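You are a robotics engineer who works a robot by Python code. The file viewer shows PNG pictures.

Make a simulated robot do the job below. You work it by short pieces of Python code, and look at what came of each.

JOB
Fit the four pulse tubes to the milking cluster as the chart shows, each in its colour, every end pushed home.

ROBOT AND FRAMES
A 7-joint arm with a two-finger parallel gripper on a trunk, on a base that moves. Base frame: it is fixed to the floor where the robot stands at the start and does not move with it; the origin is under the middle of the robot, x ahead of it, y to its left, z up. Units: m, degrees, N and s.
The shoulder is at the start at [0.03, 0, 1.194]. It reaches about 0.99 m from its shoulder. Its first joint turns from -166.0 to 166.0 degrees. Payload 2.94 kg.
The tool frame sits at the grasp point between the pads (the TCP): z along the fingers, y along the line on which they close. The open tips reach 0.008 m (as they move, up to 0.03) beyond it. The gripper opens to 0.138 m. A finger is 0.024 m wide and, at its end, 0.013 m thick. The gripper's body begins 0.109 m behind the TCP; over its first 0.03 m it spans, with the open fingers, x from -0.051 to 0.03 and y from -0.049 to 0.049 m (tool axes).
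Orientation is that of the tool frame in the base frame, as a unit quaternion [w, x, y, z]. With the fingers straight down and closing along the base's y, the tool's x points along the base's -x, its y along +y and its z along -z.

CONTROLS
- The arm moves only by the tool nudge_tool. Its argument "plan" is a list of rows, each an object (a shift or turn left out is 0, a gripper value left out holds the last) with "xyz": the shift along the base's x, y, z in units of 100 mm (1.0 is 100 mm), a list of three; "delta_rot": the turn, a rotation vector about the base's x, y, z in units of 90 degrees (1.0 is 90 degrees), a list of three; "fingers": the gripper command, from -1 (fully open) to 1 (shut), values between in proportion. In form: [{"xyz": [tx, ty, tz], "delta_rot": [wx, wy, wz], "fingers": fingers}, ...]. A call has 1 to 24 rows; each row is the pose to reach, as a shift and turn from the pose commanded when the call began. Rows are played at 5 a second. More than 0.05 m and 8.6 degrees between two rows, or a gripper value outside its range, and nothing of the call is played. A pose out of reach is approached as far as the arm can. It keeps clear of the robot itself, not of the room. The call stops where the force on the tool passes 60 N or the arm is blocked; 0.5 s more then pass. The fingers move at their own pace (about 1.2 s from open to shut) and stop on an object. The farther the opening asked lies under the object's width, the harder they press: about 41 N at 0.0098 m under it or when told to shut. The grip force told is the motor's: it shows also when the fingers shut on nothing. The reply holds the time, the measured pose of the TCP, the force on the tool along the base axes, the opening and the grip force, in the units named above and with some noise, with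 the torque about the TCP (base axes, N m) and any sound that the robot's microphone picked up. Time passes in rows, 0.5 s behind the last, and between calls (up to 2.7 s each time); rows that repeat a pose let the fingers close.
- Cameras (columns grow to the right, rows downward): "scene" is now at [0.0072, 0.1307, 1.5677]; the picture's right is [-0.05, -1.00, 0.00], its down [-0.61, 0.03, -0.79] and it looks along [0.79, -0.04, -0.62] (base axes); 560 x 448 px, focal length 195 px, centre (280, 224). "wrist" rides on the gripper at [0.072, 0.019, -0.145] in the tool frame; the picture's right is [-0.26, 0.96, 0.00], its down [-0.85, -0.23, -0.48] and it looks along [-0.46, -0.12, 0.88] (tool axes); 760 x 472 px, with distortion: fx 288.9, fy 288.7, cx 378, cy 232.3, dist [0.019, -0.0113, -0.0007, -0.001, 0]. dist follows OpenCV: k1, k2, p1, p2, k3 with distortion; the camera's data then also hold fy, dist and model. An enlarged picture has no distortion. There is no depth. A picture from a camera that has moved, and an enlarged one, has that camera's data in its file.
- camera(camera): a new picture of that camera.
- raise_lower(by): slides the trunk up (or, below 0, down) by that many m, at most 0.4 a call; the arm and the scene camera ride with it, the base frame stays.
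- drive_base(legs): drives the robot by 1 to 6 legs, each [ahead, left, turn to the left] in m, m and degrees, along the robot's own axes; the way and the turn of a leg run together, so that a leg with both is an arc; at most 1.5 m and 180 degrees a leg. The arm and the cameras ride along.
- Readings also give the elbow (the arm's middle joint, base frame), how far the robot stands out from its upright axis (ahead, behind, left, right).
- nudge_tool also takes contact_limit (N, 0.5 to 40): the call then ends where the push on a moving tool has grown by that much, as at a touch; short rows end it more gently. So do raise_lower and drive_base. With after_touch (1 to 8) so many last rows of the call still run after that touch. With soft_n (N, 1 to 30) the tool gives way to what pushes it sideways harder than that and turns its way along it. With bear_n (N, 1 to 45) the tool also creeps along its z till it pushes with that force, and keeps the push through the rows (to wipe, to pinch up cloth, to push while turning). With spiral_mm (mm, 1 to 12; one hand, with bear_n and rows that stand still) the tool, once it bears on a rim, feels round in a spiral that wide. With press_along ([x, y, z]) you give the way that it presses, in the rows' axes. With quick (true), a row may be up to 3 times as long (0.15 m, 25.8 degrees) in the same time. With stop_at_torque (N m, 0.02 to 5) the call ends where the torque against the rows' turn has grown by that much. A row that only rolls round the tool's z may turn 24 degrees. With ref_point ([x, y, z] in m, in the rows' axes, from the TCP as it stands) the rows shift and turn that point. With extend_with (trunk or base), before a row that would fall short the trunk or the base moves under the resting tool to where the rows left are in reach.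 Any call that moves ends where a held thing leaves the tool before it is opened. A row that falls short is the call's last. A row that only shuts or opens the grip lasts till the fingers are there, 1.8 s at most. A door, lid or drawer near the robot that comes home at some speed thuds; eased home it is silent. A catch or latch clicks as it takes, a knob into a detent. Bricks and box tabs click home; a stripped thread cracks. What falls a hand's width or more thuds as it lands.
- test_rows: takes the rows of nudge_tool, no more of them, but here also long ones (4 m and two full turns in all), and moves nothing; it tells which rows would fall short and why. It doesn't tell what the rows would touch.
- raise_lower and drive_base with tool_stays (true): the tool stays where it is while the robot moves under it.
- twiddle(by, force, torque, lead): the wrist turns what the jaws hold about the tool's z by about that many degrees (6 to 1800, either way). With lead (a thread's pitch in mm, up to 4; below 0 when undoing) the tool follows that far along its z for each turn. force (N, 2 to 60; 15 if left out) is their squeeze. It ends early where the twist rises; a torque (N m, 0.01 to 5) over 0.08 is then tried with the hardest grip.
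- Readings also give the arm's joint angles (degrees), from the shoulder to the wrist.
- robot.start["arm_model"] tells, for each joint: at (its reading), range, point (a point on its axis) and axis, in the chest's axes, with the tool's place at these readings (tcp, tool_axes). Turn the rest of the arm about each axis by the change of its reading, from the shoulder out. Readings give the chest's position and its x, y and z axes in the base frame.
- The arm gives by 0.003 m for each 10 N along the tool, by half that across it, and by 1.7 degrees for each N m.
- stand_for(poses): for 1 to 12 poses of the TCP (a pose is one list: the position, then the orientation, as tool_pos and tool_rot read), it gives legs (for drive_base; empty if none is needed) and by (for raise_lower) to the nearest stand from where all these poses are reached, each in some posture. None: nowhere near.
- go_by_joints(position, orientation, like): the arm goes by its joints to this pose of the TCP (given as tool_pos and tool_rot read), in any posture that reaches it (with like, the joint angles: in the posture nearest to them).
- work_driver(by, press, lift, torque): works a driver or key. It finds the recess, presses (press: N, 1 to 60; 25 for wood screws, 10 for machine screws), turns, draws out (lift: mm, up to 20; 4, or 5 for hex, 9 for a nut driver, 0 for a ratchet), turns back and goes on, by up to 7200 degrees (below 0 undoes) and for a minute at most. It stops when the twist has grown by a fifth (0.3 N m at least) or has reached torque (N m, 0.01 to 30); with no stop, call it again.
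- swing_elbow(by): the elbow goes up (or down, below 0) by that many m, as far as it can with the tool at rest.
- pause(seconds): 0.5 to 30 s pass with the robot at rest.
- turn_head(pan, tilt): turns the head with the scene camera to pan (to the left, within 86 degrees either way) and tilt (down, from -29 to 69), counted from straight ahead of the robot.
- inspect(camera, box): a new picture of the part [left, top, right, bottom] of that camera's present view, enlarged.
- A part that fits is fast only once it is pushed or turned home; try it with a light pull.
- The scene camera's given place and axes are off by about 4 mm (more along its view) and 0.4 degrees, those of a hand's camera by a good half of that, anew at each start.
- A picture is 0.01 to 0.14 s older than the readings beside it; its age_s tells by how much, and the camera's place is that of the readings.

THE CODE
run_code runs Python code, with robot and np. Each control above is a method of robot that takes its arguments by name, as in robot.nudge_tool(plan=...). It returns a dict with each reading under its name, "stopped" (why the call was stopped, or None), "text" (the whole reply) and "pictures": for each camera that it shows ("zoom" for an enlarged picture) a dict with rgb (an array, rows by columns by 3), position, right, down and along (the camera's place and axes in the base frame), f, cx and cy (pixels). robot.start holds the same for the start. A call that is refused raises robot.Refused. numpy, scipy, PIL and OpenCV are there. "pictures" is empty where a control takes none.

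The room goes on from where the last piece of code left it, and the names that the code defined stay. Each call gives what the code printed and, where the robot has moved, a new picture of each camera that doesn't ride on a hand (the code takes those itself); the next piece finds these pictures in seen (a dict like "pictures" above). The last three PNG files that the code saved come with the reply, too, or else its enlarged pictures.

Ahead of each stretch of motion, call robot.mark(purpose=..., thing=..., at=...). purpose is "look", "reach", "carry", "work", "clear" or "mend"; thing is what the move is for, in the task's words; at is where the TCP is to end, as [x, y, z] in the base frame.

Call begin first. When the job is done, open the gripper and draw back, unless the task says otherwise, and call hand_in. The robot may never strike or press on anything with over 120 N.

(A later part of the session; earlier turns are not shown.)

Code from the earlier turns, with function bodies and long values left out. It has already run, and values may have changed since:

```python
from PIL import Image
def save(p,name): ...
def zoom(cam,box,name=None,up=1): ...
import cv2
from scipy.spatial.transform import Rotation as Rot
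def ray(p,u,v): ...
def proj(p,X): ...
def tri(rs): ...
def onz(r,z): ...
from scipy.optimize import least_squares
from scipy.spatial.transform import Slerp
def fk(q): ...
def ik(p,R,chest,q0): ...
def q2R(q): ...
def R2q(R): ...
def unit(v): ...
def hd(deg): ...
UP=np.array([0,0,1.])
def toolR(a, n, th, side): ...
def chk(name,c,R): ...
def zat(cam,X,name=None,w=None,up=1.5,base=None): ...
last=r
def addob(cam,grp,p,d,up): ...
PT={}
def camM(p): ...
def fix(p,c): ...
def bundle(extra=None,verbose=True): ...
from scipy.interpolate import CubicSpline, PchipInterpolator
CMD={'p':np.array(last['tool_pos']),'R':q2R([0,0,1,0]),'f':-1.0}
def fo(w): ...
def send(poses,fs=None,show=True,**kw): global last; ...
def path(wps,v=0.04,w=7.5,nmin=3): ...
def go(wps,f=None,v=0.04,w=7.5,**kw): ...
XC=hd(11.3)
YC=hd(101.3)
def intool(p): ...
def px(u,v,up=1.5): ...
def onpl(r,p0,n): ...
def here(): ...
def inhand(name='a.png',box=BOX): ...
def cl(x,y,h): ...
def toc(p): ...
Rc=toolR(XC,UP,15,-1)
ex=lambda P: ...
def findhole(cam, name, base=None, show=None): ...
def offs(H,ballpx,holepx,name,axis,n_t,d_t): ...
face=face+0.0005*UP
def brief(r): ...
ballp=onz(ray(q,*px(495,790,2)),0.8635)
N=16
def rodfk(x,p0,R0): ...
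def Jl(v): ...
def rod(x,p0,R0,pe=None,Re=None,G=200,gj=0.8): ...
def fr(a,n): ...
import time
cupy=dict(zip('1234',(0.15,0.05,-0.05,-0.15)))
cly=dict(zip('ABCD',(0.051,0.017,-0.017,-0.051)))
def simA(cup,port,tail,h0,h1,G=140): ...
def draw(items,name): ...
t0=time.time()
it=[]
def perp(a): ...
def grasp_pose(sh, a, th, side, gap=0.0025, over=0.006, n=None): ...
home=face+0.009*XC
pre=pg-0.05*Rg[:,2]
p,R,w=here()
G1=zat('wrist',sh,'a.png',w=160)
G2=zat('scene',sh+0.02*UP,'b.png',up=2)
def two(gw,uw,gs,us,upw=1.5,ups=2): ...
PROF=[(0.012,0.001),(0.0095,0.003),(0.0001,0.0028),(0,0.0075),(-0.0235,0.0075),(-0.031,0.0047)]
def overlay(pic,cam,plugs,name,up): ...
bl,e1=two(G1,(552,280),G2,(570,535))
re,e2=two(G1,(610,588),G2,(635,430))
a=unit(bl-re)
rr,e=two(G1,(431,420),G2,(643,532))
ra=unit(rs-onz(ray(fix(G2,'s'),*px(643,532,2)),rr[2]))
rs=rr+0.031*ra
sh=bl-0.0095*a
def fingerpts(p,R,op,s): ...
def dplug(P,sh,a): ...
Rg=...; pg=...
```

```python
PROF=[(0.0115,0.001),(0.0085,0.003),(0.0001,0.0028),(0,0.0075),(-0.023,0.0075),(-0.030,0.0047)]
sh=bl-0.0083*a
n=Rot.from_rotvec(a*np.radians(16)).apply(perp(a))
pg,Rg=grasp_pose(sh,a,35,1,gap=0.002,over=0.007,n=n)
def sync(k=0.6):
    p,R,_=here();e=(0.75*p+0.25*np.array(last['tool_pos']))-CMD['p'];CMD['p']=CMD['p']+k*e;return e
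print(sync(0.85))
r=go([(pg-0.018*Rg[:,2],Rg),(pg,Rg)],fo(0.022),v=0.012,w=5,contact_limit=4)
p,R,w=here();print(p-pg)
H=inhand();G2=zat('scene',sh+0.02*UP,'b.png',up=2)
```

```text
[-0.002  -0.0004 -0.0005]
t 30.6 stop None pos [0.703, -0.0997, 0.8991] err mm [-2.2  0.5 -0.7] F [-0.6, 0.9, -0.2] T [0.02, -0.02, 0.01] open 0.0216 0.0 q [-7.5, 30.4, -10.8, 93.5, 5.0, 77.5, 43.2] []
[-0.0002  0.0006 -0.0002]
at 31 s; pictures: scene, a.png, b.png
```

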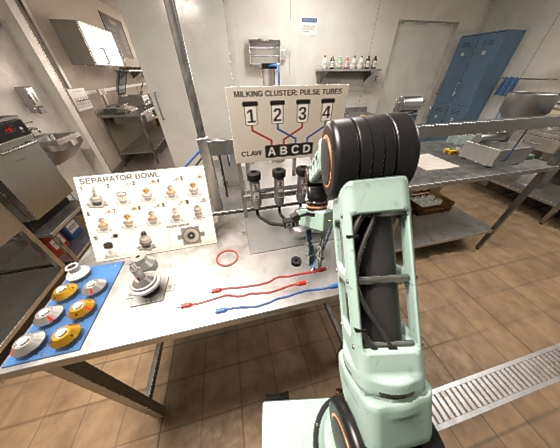

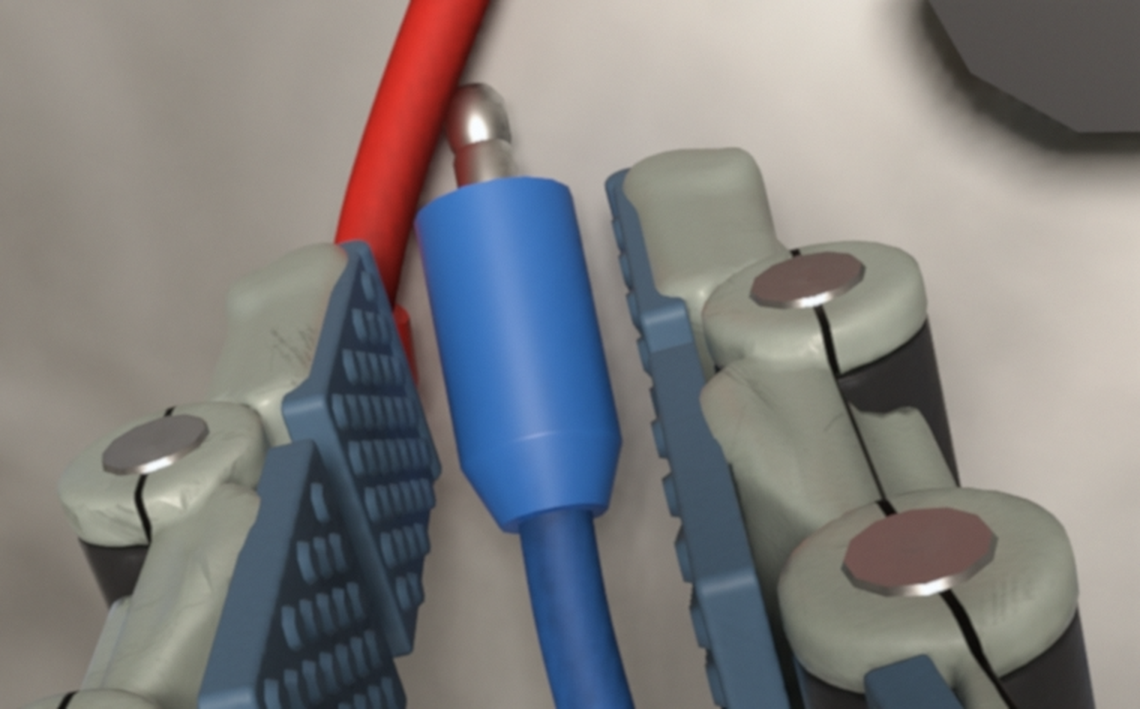

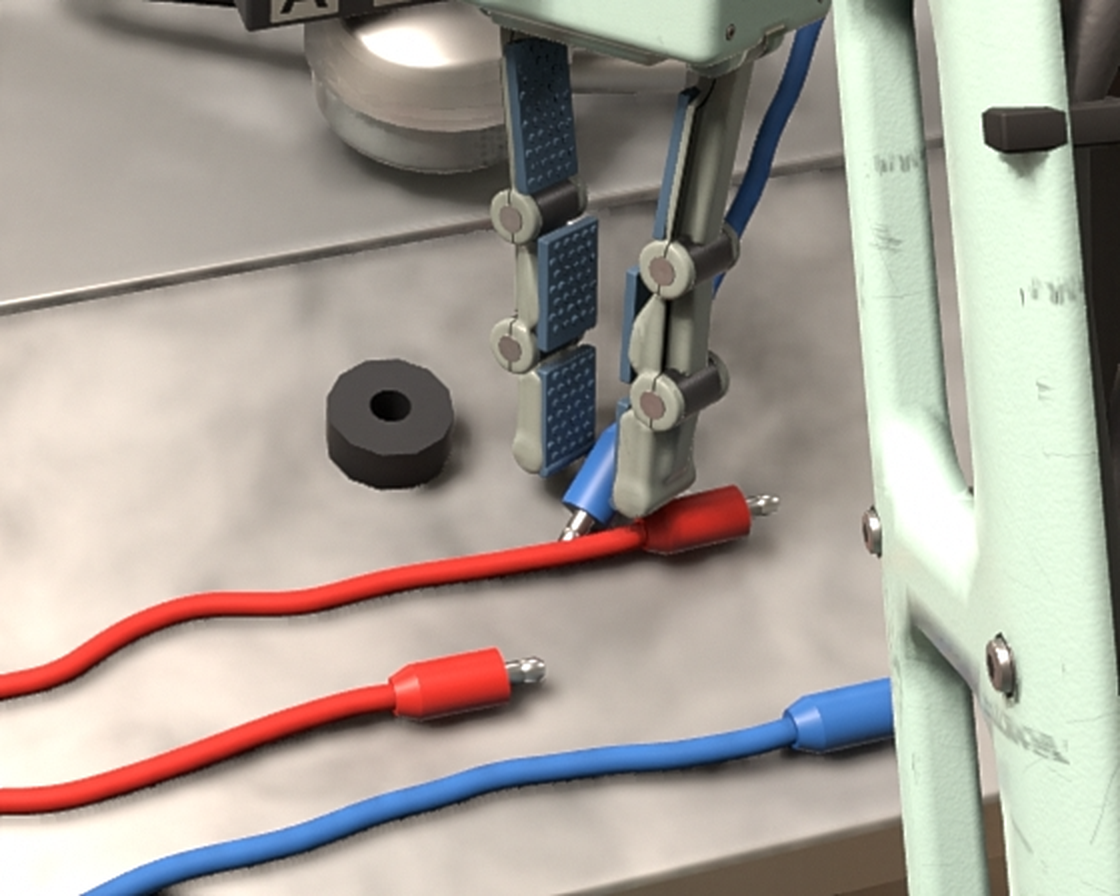

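```python
r=send([(CMD['p'],CMD['R'])],1.0)
p,R,w=here();H1=inhand('c.png')
shT=R.T@(sh-p);aT=R.T@a;print(shT,aT)
assert 0.0135<r['opening']<0.016
Ri=toolR(-UP,hd(11.3+130),35,1)
ballT=shT+0.0085*aT;ballT[1]=0
pre=PT['D']+0.016*UP-Ri@ballT
robot.mark(purpose='carry',thing='blue pulse tube end to claw port D',at=list(map(float,pre-0.0245*UP)))
sl=Slerp([0,1],Rot.from_matrix([CMD['R'],Ri]))
wps=[(CMD['p']+0.04*UP+0.012*XC,sl(0.1).as_matrix()),(pre-0.06*XC+0.012*UP+0.015*YC,sl(0.8).as_matrix()),(pre,Ri)]
go(wps,test=True)
r=go(wps,v=0.028,w=6)
p,R,w=here();print(p-pre,np.degrees(Rot.from_matrix(R@Ri.T).as_rotvec()))
BOX2=[300,130,460,229]
H=inhand(box=BOX2);G2=zat('scene',PT['D']+0.03*UP,'b.png',up=2)
```

```text
t 31.4 stop None pos [0.703, -0.0997, 0.899] err mm [-2.2  0.5 -0.8] F [0.5, -0.6, -0.3] T [-0.01, -0.06, 0.0] open 0.0147 40.7 q [-7.5, 30.4, -10.8, 93.5, 5.0, 77.5, 43.2] ['mean force: [0.05, 0.03, 0.13]']
[ 0.0092 -0.0004  0.0363] [0.8195 0.0022 0.573 ]
12 rows
every row is in reach
t 35.4 stop None pos [0.8483, -0.1046, 1.0119] err mm [-0.7  0.4 -1.2] F [-1.0, -1.0, 0.1] T [0.02, -0.05, -0.05] open 0.0147 40.5 q [-33.0, 14.9, -16.4, 114.8, -73.2, 41.3, 111.5] []
[-0.0009  0.0016  0.0004] [0.0002 0.0545 0.238 ]
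at 35 s; pictures: scene, c.png, a.png, b.png
```

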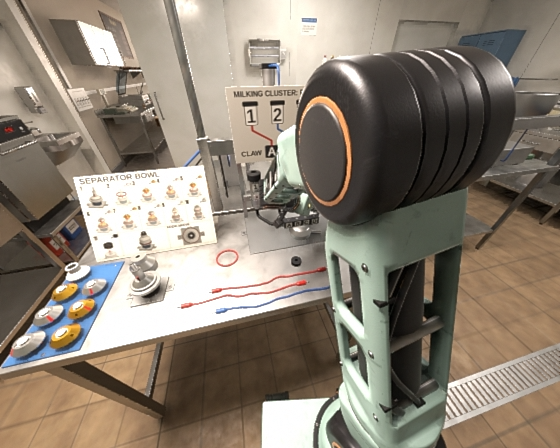

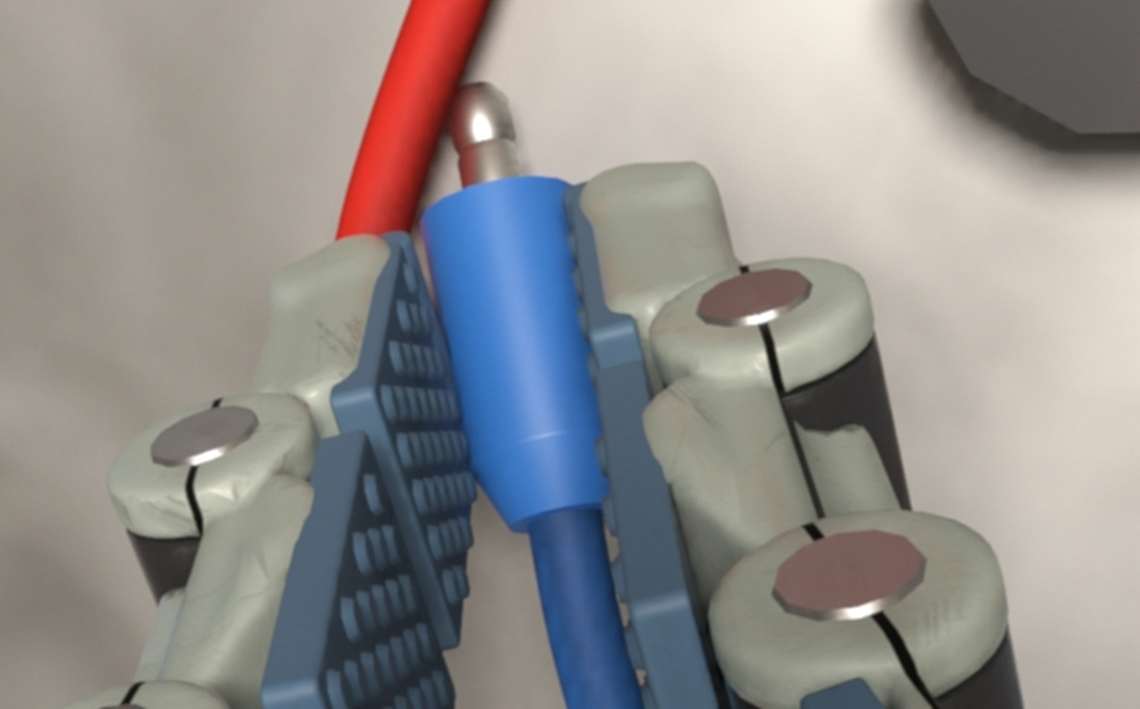

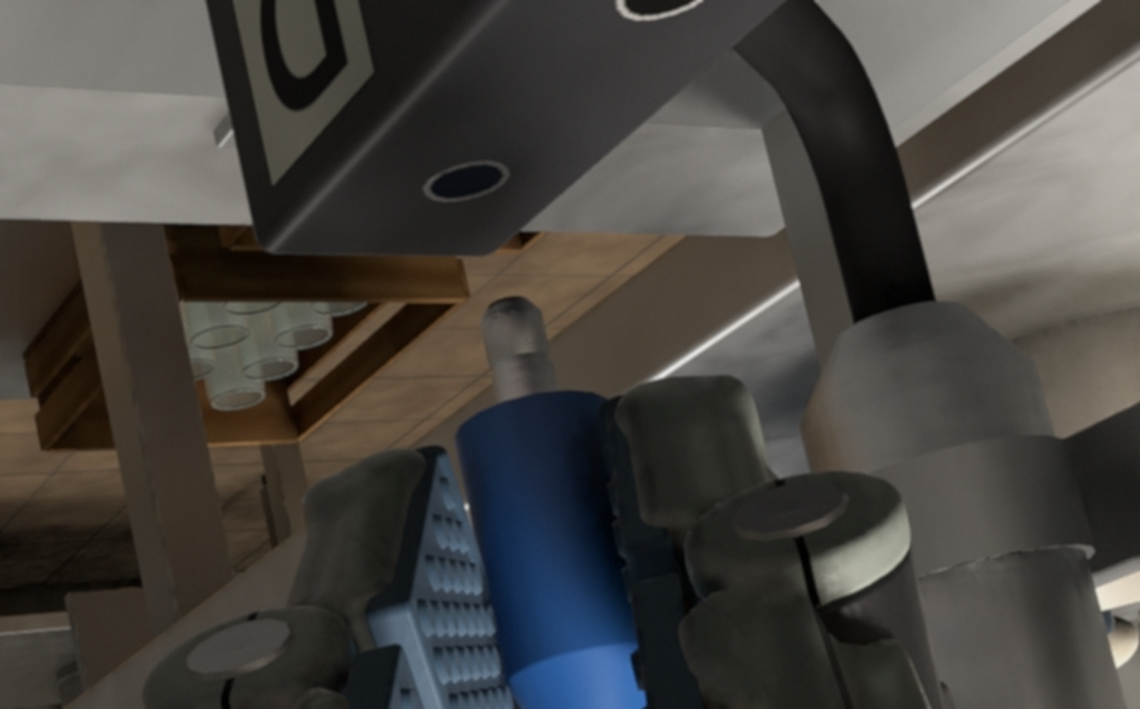

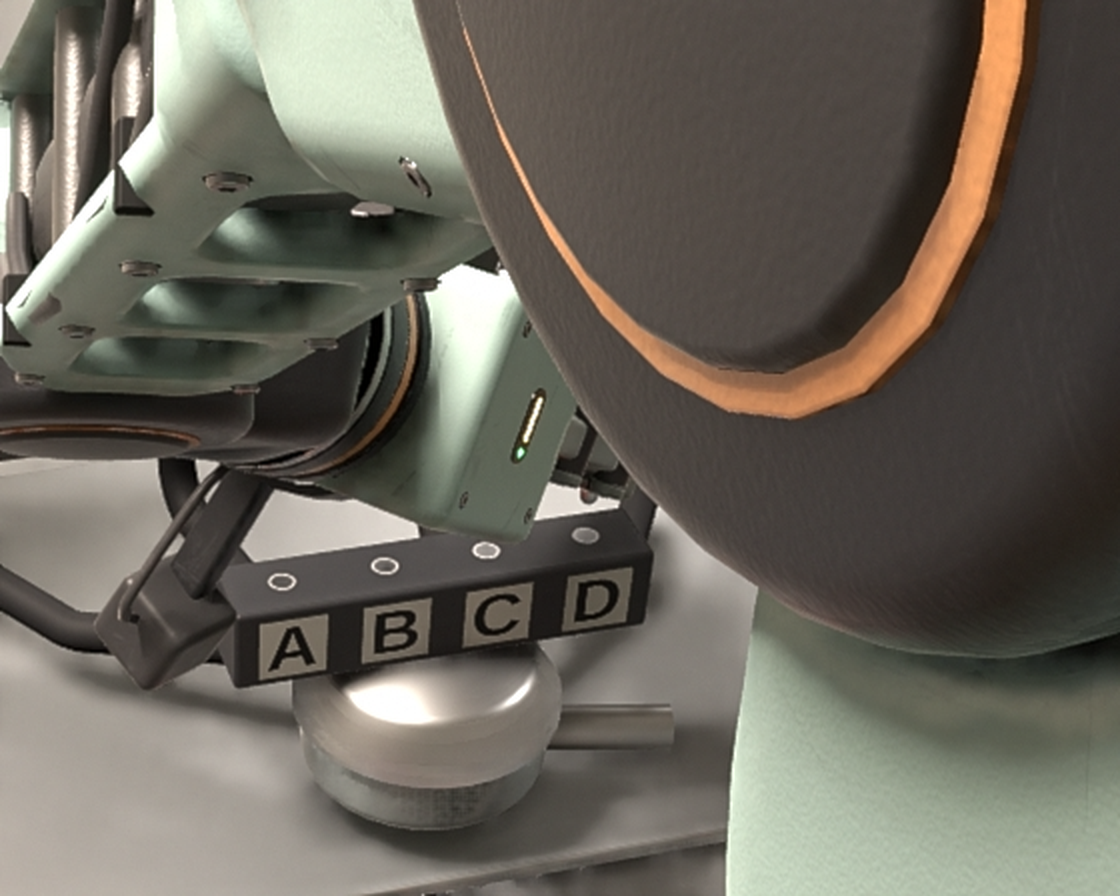

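```python
addob('w','w6',H,{'D':(466.5,181)},1.5)
addob('s','s6',G2,{'A':(282,581),'B':(385,566),'C':(486,550),'D':(585.5,536)},2)
g=bundle(ex);print(g['w6'])
def anchored(pic,cam,holepx,ballpx,name,up):
    q=fix(pic,cam);o,d=ray(q,*px(*holepx,up));X=PT[name];shift=X-(o+((X-o)@d)*d)
    o,d=ray(q,*px(*ballpx,up));return o+shift,d
def mm(d): return np.round([d@XC*1e3,d@YC*1e3,d[2]*1e3],1)
r1=anchored(H,'w',(466.5,181),(515,326),'D',1.5);r2=anchored(G2,'s',(585.5,536),(588,494),'D',2)
B,e=tri([r1,r2]);print('two cams',mm(B-PT['D']),e)
Bk=p+R@ballT;print('kin',mm(Bk-PT['D']));Bw=r1[0]+((Bk-r1[0])@r1[1])*r1[1];print('wrist+kin',mm(Bw-PT['D']))
```

```text
rms 0.34419096113579334 max 1.953341399664698
{'s': array([-0.0004, -0.0032,  0.0004, -0.0008, -0.0098, -0.0003]), 'w': array([-0.0003,  0.0006, -0.0001,  0.0024,  0.0027,  0.0011])}
{'s': array([0.0017, 0.0019, 0.0015, 0.0022, 0.002 , 0.0017]), 'w': array([0.0007, 0.0009, 0.0008, 0.0013, 0.0011, 0.0016])}
1 [0.9362 0.0985 1.01  ] [0.0008 0.0009 0.001 ]
2 [0.9558 0.0004 1.01  ] [0.0008 0.0009 0.001 ]
3 [ 0.9755 -0.0977  1.0101] [0.0007 0.0008 0.001 ]
4 [ 0.9951 -0.196   1.0101] [0.0008 0.0008 0.001 ]
A [ 0.848  -0.0201  0.9602] [0.0008 0.0008 0.001 ]
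B [ 0.8546 -0.0535  0.9602] [0.0007 0.0008 0.001 ]
C [ 0.8612 -0.0868  0.9602] [0.0007 0.0008 0.001 ]
D [ 0.8679 -0.1202  0.9602] [0.0007 0.0008 0.0009]
[ 0.0004 -0.0001 -0.      0.      0.0002  0.    ]
two cams [ 2.1 -0.2 14.8] [np.float64(0.0002773787684752736), np.float64(0.0002773787684753465)]
kin [-0.4  1.8 16.4]
wrist+kin [ 0.1  2.4 15.6]
at 35 s; pictures: none, as the robot has not moved
```

```python
z=zat('scene',PT['D']+0.01*UP,None,w=24)
overlay(z,'s',[(Bw+0.0085*UP,-UP)],'b.png',2)
Image.fromarray((255*(z['rgb']/255.)**0.6).astype(np.uint8)).resize((1120,896),Image.BICUBIC).save('a.png')
print((proj(fix(z,'s'),PT['D'])+.5)*2-.5,(proj(fix(z,'s'),Bw)+.5)*2-.5,(proj(fix(z,'s'),B)+.5)*2-.5)
```

```text
[643.0001 551.0368] [636.7074 446.947 ] [650.3101 440.7264]
at 35 s; pictures: b.png, a.png
```

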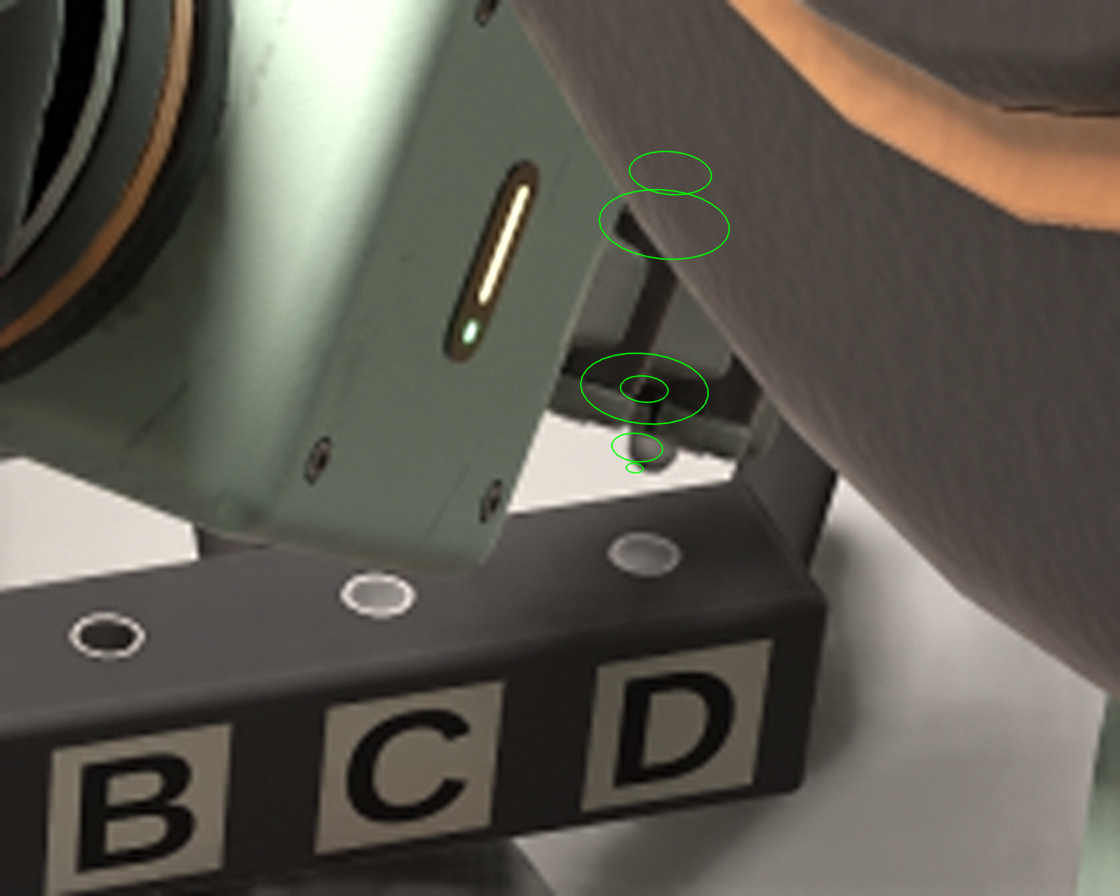

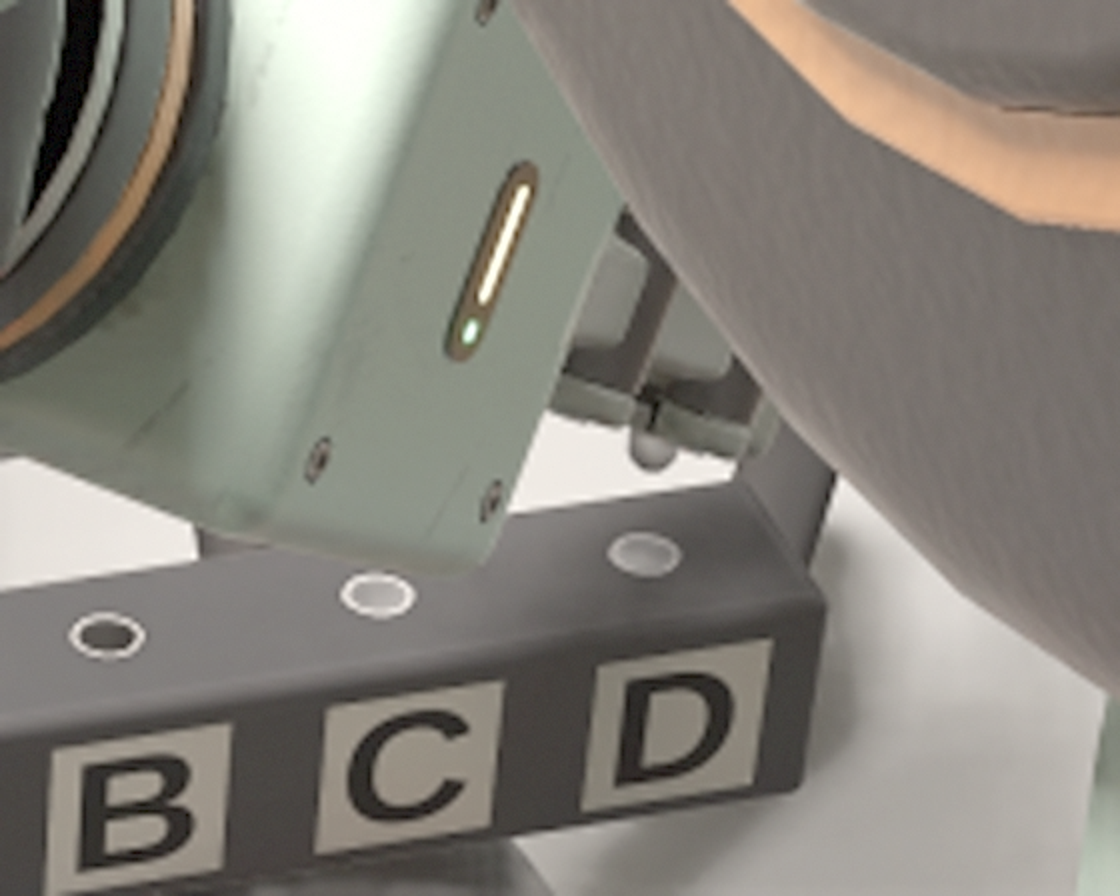

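```python
def insert(off,ax,R,thing,push=14.5):
    # off: ball centre minus hole centre now; ax: way in
    global FACE,PA
    FACE=CMD['p']-off;PA=here()[0]-off
    robot.mark(purpose='work',thing=thing,at=list(map(float,FACE+0.0087*ax)))
    d0=off@ax*1e3
    ss=[s for s in (-12,-9,-6.5) if s>d0+1]+[-4.5,-3,-1.5,0,1.5,3]
    r=send([(FACE+s*0.001*ax,R) for s in ss],contact_limit=5);brief(r)
    print('depth',(here()[0]-PA)@ax*1e3)
    if r['stopped'] or np.linalg.norm(r['wrist_force'])>4.5: return False
    r=send([(FACE+s*0.001*ax,R) for s in np.linspace(4.5,push,8)],contact_limit=26);brief(r)
    print('depth',(here()[0]-PA)@ax*1e3)
    return 'snap' in r['text']
ok=insert(0.002*XC-0.0001*YC+0.0148*UP,-UP,Ri,'blue pulse tube end into claw port D');print(ok)
H=inhand(box=BOX2)
```

```text
t 37.5 stop None pos [0.8466, -0.1056, 0.9968] err mm [-0.4 -0.3  1.5] F [0.5, 2.6, 2.6] T [0.02, -0.14, 0.04] open 0.0147 40.7 q [-33.3, 16.2, -16.8, 116.4, -76.2, 40.1, 115.9] []
    []
depth 1.03918063691133
t 39.6 stop None pos [0.847, -0.1047, 0.9892] err mm [-0.   0.6  5.4] F [-1.0, 3.7, 9.4] T [-0.05, -0.18, 0.05] open 0.0147 41.5 q [-33.5, 17.1, -17.1, 117.0, -78.1, 39.7, 118.5] []
    []
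depth 8.556944527414734
False
at 40 s; pictures: scene, a.png
```

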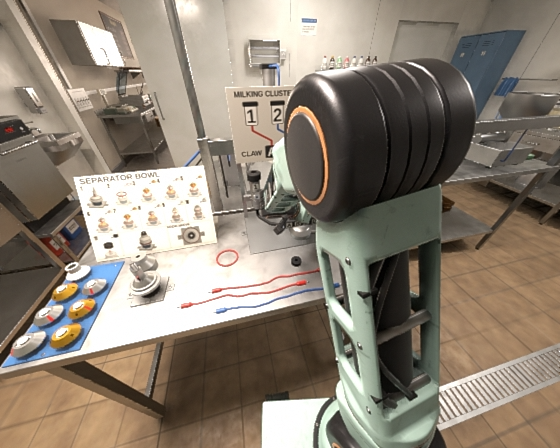

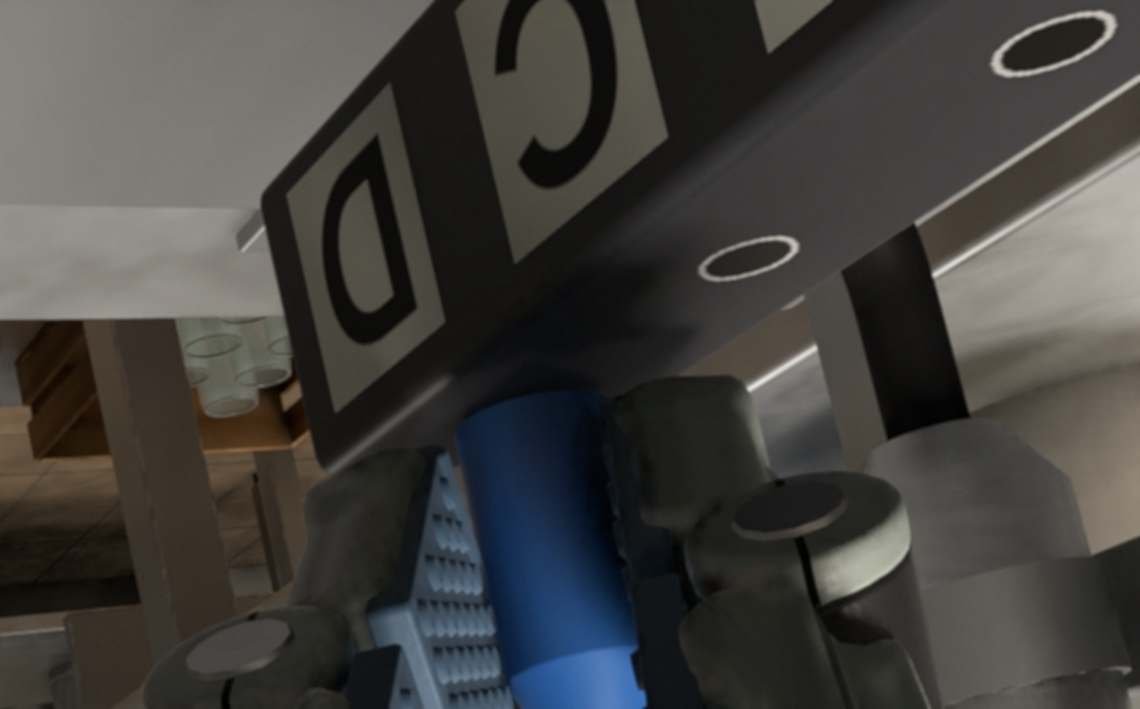

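```python
FACE=FACE+np.array([-0.0003,0.0012,0])
r=send([(FACE-s*0.001*UP,Ri) for s in (15.5,17,18.5,19.5)],contact_limit=14);brief(r)
print('depth',-(here()[0]-PA)[2]*1e3)
H=inhand(box=BOX2)
```

```text
t 40.7 stop None pos [0.8466, -0.1061, 0.9868] err mm [-0.1 -2.   8. ] F [1.4, 0.6, 17.1] T [-0.18, -0.34, 0.05] open 0.0147 40.9 q [-33.8, 17.6, -17.2, 117.2, -79.2, 39.9, 119.9] []
    []
depth 10.603840256805054
at 41 s; pictures: scene, a.png
```

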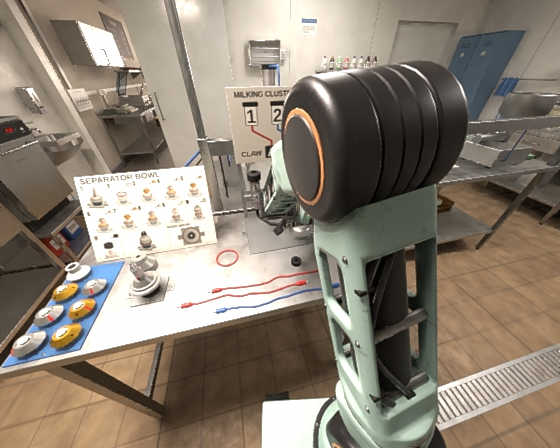

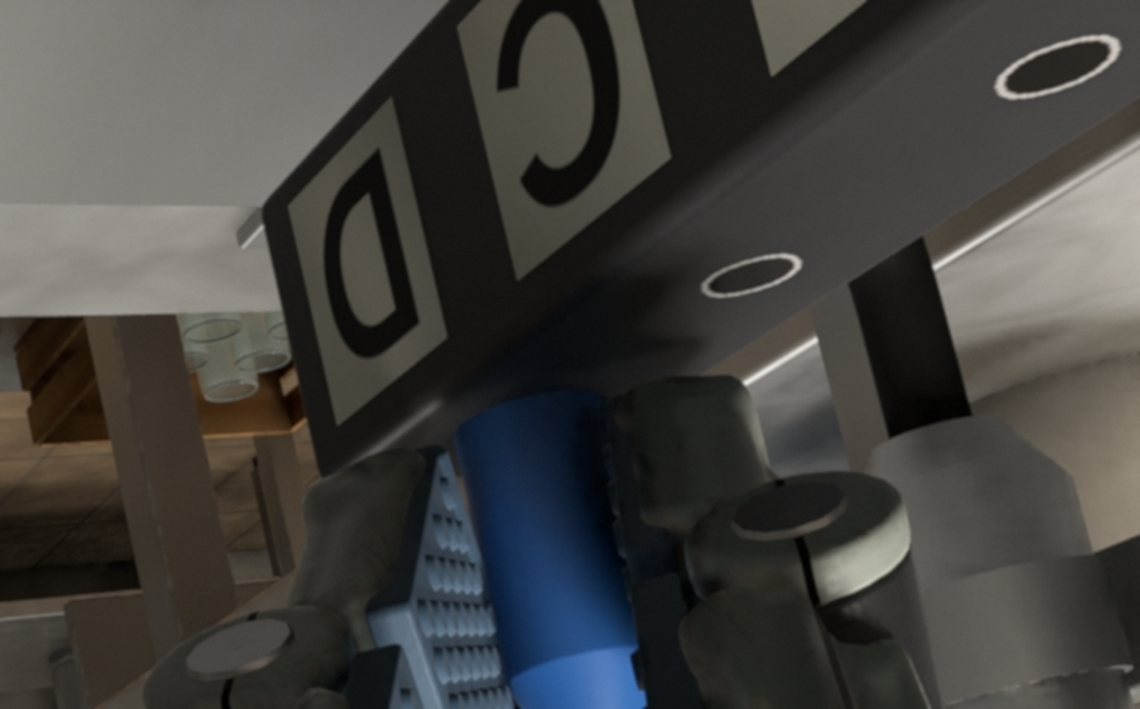

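```python
print(last['text'])
q=fix(H,'w')
for n,uv in (('C',(752,275.5)),('B',(1057.5,67))): print(n,(proj(q,PT[n])+.5)*1.5-.5,uv)
print('D',(proj(q,PT['D'])+.5)*1.5-.5)
t=intool(H);o,d=ray(t,*px(515,326));bT=o+(((ballT-o)@d)+0.003)*d;sT=bT-0.0085*aT
print('shoulder px',(proj(t,sT)+.5)*1.5-.5,sT)
p,R,w=here();print(mm(p+R@sT-PT['D']),'axis',R@aT,'finger corner',mm(p+R@np.array([.012,0,.03])-PT['D']))
Hb=dict(H);Hb['rgb']=(255*(H['rgb']/255.)**0.5).astype(np.uint8)
overlay(Hb,'t',[(sT,aT)],'a.png',1.5)
z=zat('scene',PT['D']+0.01*UP,None,w=24);Image.fromarray((255*(z['rgb']/255.)**0.6).astype(np.uint8)).resize((1120,896),Image.BICUBIC).save('b.png')
```

```text
time: 40.7
tool_pos: [0.8466, -0.1061, 0.9868]
tool_rot: [0.444, 0.292, 0.833, -0.153]
wrist_force: [1.4, 0.6, 17.1]
ft_torque: [-0.18, -0.34, 0.05]
opening: 0.0147
gripper_force: 40.9
joint angles: [-33.8, 17.6, -17.2, 117.2, -79.2, 39.9, 119.9]
elbow: [0.4012, -0.0273, 1.3596]
joints allow a turn about the tool's z of: [50.0, -290.0]
trunk travel left (down, up): [-0.244, 0.209]
robot x, y, heading: [0.2461, -0.1016, 0.2]
stands out: [0.632, 0.283, 0.283, 0.283]
chest position: [0.2492, -0.0981, 1.0239]
chest axes: [[1.0, -0.0001, 0.0015], [0.0001, 1.0, -0.0002], [-0.0015, 0.0002, 1.0]]
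head pan, tilt: [-2.8, 38.0]
C [761.5879 277.3999] (752, 275.5)
B [1069.8744   70.3705] (1057.5, 67)
D [544.0417 423.5088]
shoulder px [534.1587 411.2958] [ 0.0092 -0.      0.0394]
[ 0.3 -1.6 -1.8] axis [ 0.0179 -0.0053 -0.9998] finger corner [-5.7  5.6  1.2]
at 41 s; pictures: a.png, b.png
```

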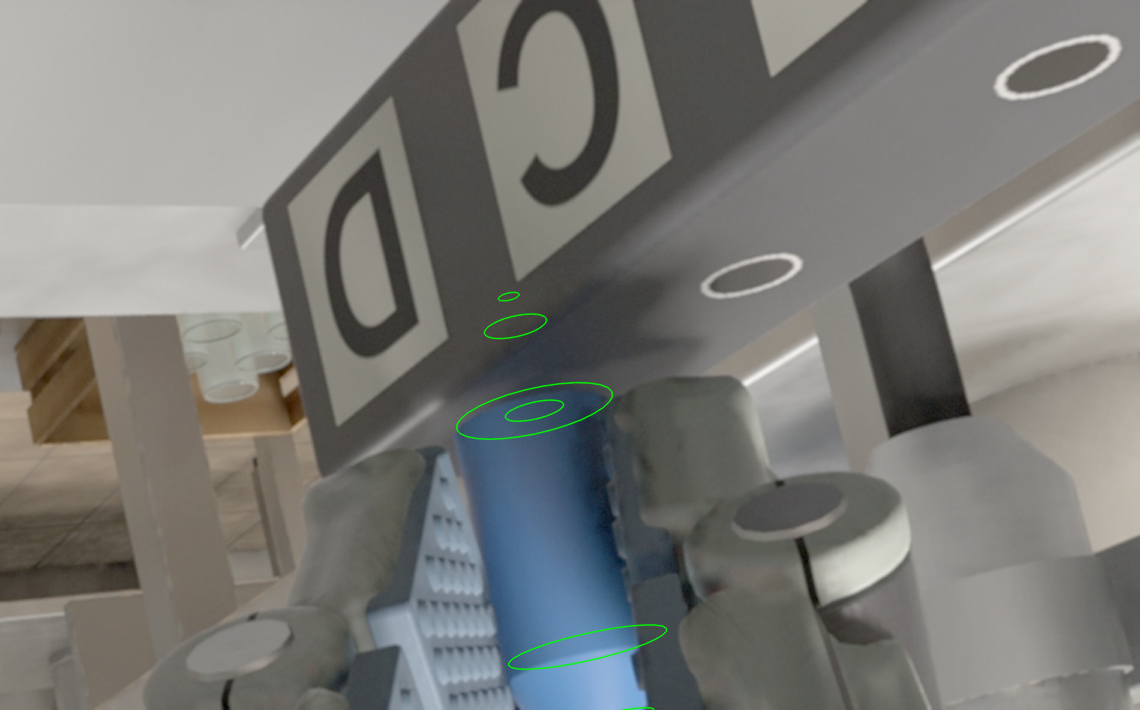

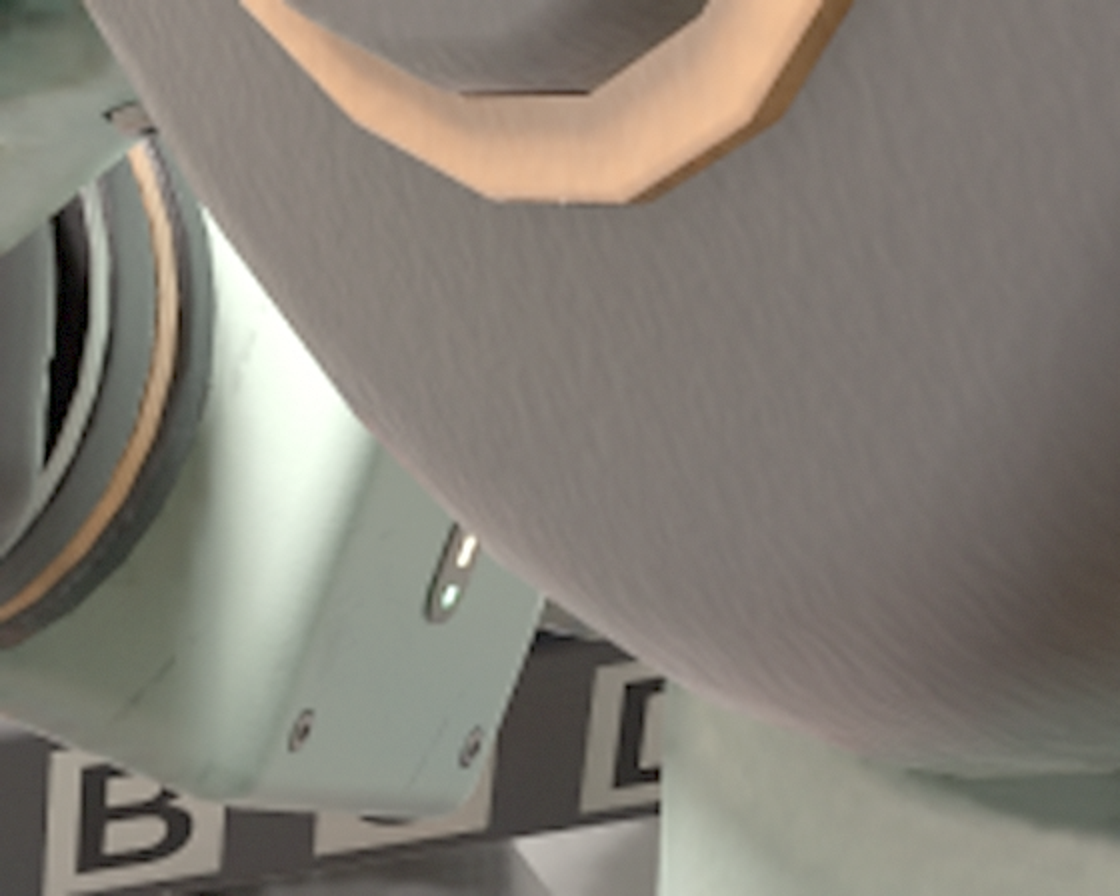

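```python
r=send([(FACE-s*0.001*UP,Ri) for s in (20.5,21.5,22.5,23.5)],contact_limit=12);brief(r)
print('depth',-(here()[0]-PA)[2]*1e3)
H=inhand(box=BOX2)
```

```text
t 41.7 stop None pos [0.8466, -0.106, 0.9865] err mm [-0.1 -1.9 11.7] F [2.4, 1.1, 22.0] T [-0.26, -0.43, 0.03] open 0.0147 40.5 q [-34.0, 17.8, -17.4, 117.4, -80.2, 40.0, 121.2] []
    []
depth 10.366106345402692
at 42 s; pictures: scene, a.png
```

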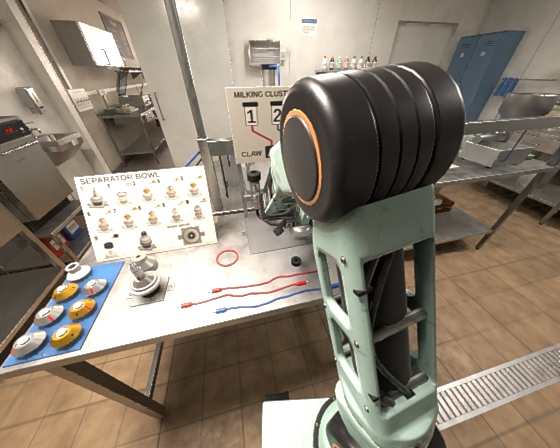

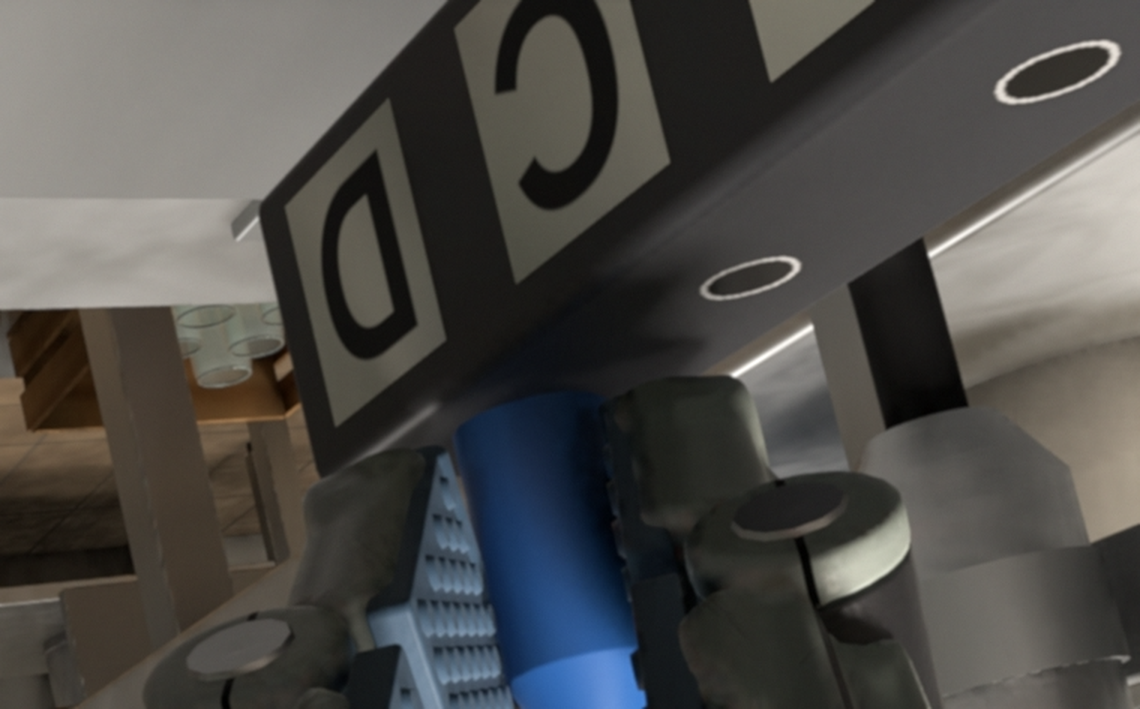

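```python
r=send([(FACE-s*0.001*UP,Ri) for s in (18,13,10,8.3,7.2)]);brief(r)
print('depth',-(here()[0]-PA)[2]*1e3)
H=inhand(box=BOX2)
```

```text
t 42.9 stop None pos [0.8476, -0.1059, 0.9884] err mm [ 0.9 -1.8 -2.7] F [4.2, 0.1, -7.0] T [0.16, -0.06, 0.07] open 0.0147 40.9 q [-33.2, 16.9, -16.9, 116.7, -76.8, 39.6, 116.9] []
    []
depth 8.608452699089387
at 43 s; pictures: scene, a.png
```

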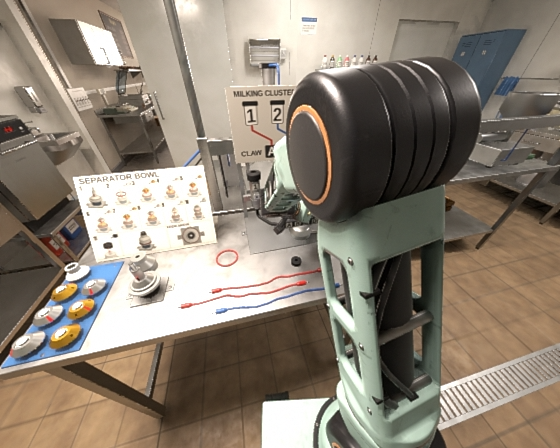

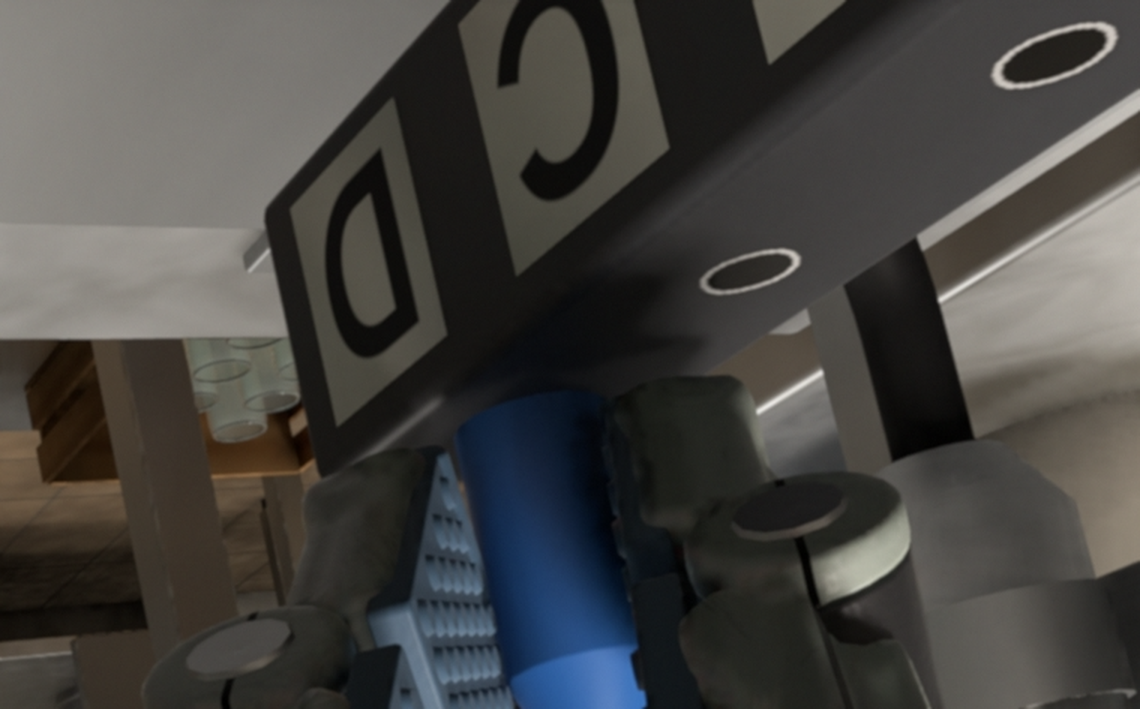

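```python
home=FACE-0.0098*UP+np.array([0.001,0,0])
robot.mark(purpose='clear',thing='blue pulse tube end at claw port D',at=list(map(float,home-0.05*Ri[:,2])))
r=send([(home,Ri),(home,Ri)],fo(0.028))
a=hd(-79.6);sh=PT['BnRt']-0.0115*a;sh[2]=0.8675
pg,Rg=grasp_pose(sh,a,15,-1)
robot.mark(purpose='reach',thing='second blue pulse tube end',at=list(map(float,pg)))
pre=pg+0.045*UP
r=go([(home-0.05*Ri[:,2],Ri),(pre+0.05*UP+0.02*XC,Rg),(pre,Rg)])
print(sync(0.7))
def cmask(rgb,col):
    f=cv2.GaussianBlur(rgb.astype(np.float32),(0,0),0.7);r_,g_,b_=f[...,0],f[...,1],f[...,2]
    return ((b_-r_)/(b_+r_+8)>0.27)&(b_>g_*1.25) if col=='b' else (r_-g_)/(r_+g_+8)>0.27
def fitplug(views,col,sh,a,flat=False):
    sd=[]
    for pic,cam in views:
        m=cmask(pic['rgb'],col).astype(np.uint8)
        sd.append((fix(pic,cam),cv2.GaussianBlur(cv2.distanceTransform(1-m,cv2.DIST_L2,5)-cv2.distanceTransform(m,cv2.DIST_L2,5),(0,0),1)))
    from scipy.ndimage import map_coordinates
    def un(x): return x[:3],np.cos(x[4])*hd(np.degrees(x[3]))-np.sin(x[4])*UP
    def f(x):
        s,a=un(x);res=[]
        for i,(q,D) in enumerate(sd):
            v=unit(s-q['position']);u=unit(np.cross(a,v));m=np.cross(u,a)
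            P=[s+t*a+sg*np.interp(t,[-.03,-.023],[.0047,.00745])*u for t in np.linspace(-.029,-.001,15) for sg in (1,-1)]
            P+=[s+.00745*(np.cos(t)*u-np.sign(a@v)*np.sin(t)*m) for t in np.linspace(.3,np.pi-.3,10)]
            uv=np.array([proj(q,p_+(x[5:8] if i else 0)) for p_ in P]);res+=list(map_coordinates(D,uv[:,::-1].T,order=1,mode='nearest'))
        res+=list(x[5:8]/0.001)
        if flat: res+=[(x[2]-0.8676)/1e-5,x[4]/1e-4]
        return np.array(res)
    x=np.r_[sh,np.arctan2(a[1],a[0]),np.arcsin(-a[2]),0,0,0]
    for fs in (10,2,1):
        s=least_squares(f,x,x_scale=[1e-3]*3+[.03,.03]+[1e-3]*3,loss='soft_l1' if fs>1 else 'cauchy',f_scale=fs,jac=lambda x:np.array([(f(x+e)-f(x-e))/(2*e.sum()) for e in np.diag([3e-5]*3+[1e-3]*2+[3e-5]*3)]).T);x=s.x
    sh,a=un(x);print('shoulder',sh,toc(sh),'heading %.1f dip %.1f'%tuple(np.degrees(x[3:5])),'shift',x[5:],'median res %.2f'%np.median(np.abs(s.fun)));return sh,a
G1=zat('wrist',sh-0.01*a,None,w=160)
sh,a=fitplug([(G1,'w')],'b',sh,a,flat=True);overlay(G1,'w',[(sh,a)],'a.png',1.5)
zoom('scene',[260,160,373,250],'b.png',2)
save(robot.camera(camera='wrist')['pictures']['wrist'],'c.png')
```

```text
t 44.6 stop None pos [0.848, -0.1046, 0.9886] err mm [ 0.3 -0.5  0.1] F [0.4, -0.5, 0.3] T [0.0, 0.02, 0.01] open 0.0277 0.1 q [-33.3, 17.3, -16.7, 116.3, -76.3, 40.2, 116.8] []
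t 47.6 stop None pos [0.6171, -0.1448, 0.9395] err mm [1.8 0.  0.9] F [0.6, 0.6, -0.7] T [0.01, 0.02, 0.0] open 0.0277 0.1 q [-24.5, -1.9, -20.0, 128.7, -19.7, 53.2, 96.0] []
[0.0014 0.0005 0.0013]
shoulder [ 0.6188 -0.1649  0.8676] [-0.2538 -0.0458  0.0076] heading -79.6 dip -0.0 shift [0. 0. 0.] median res 0.88
at 48 s; pictures: scene, a.png, b.png, c.png
```

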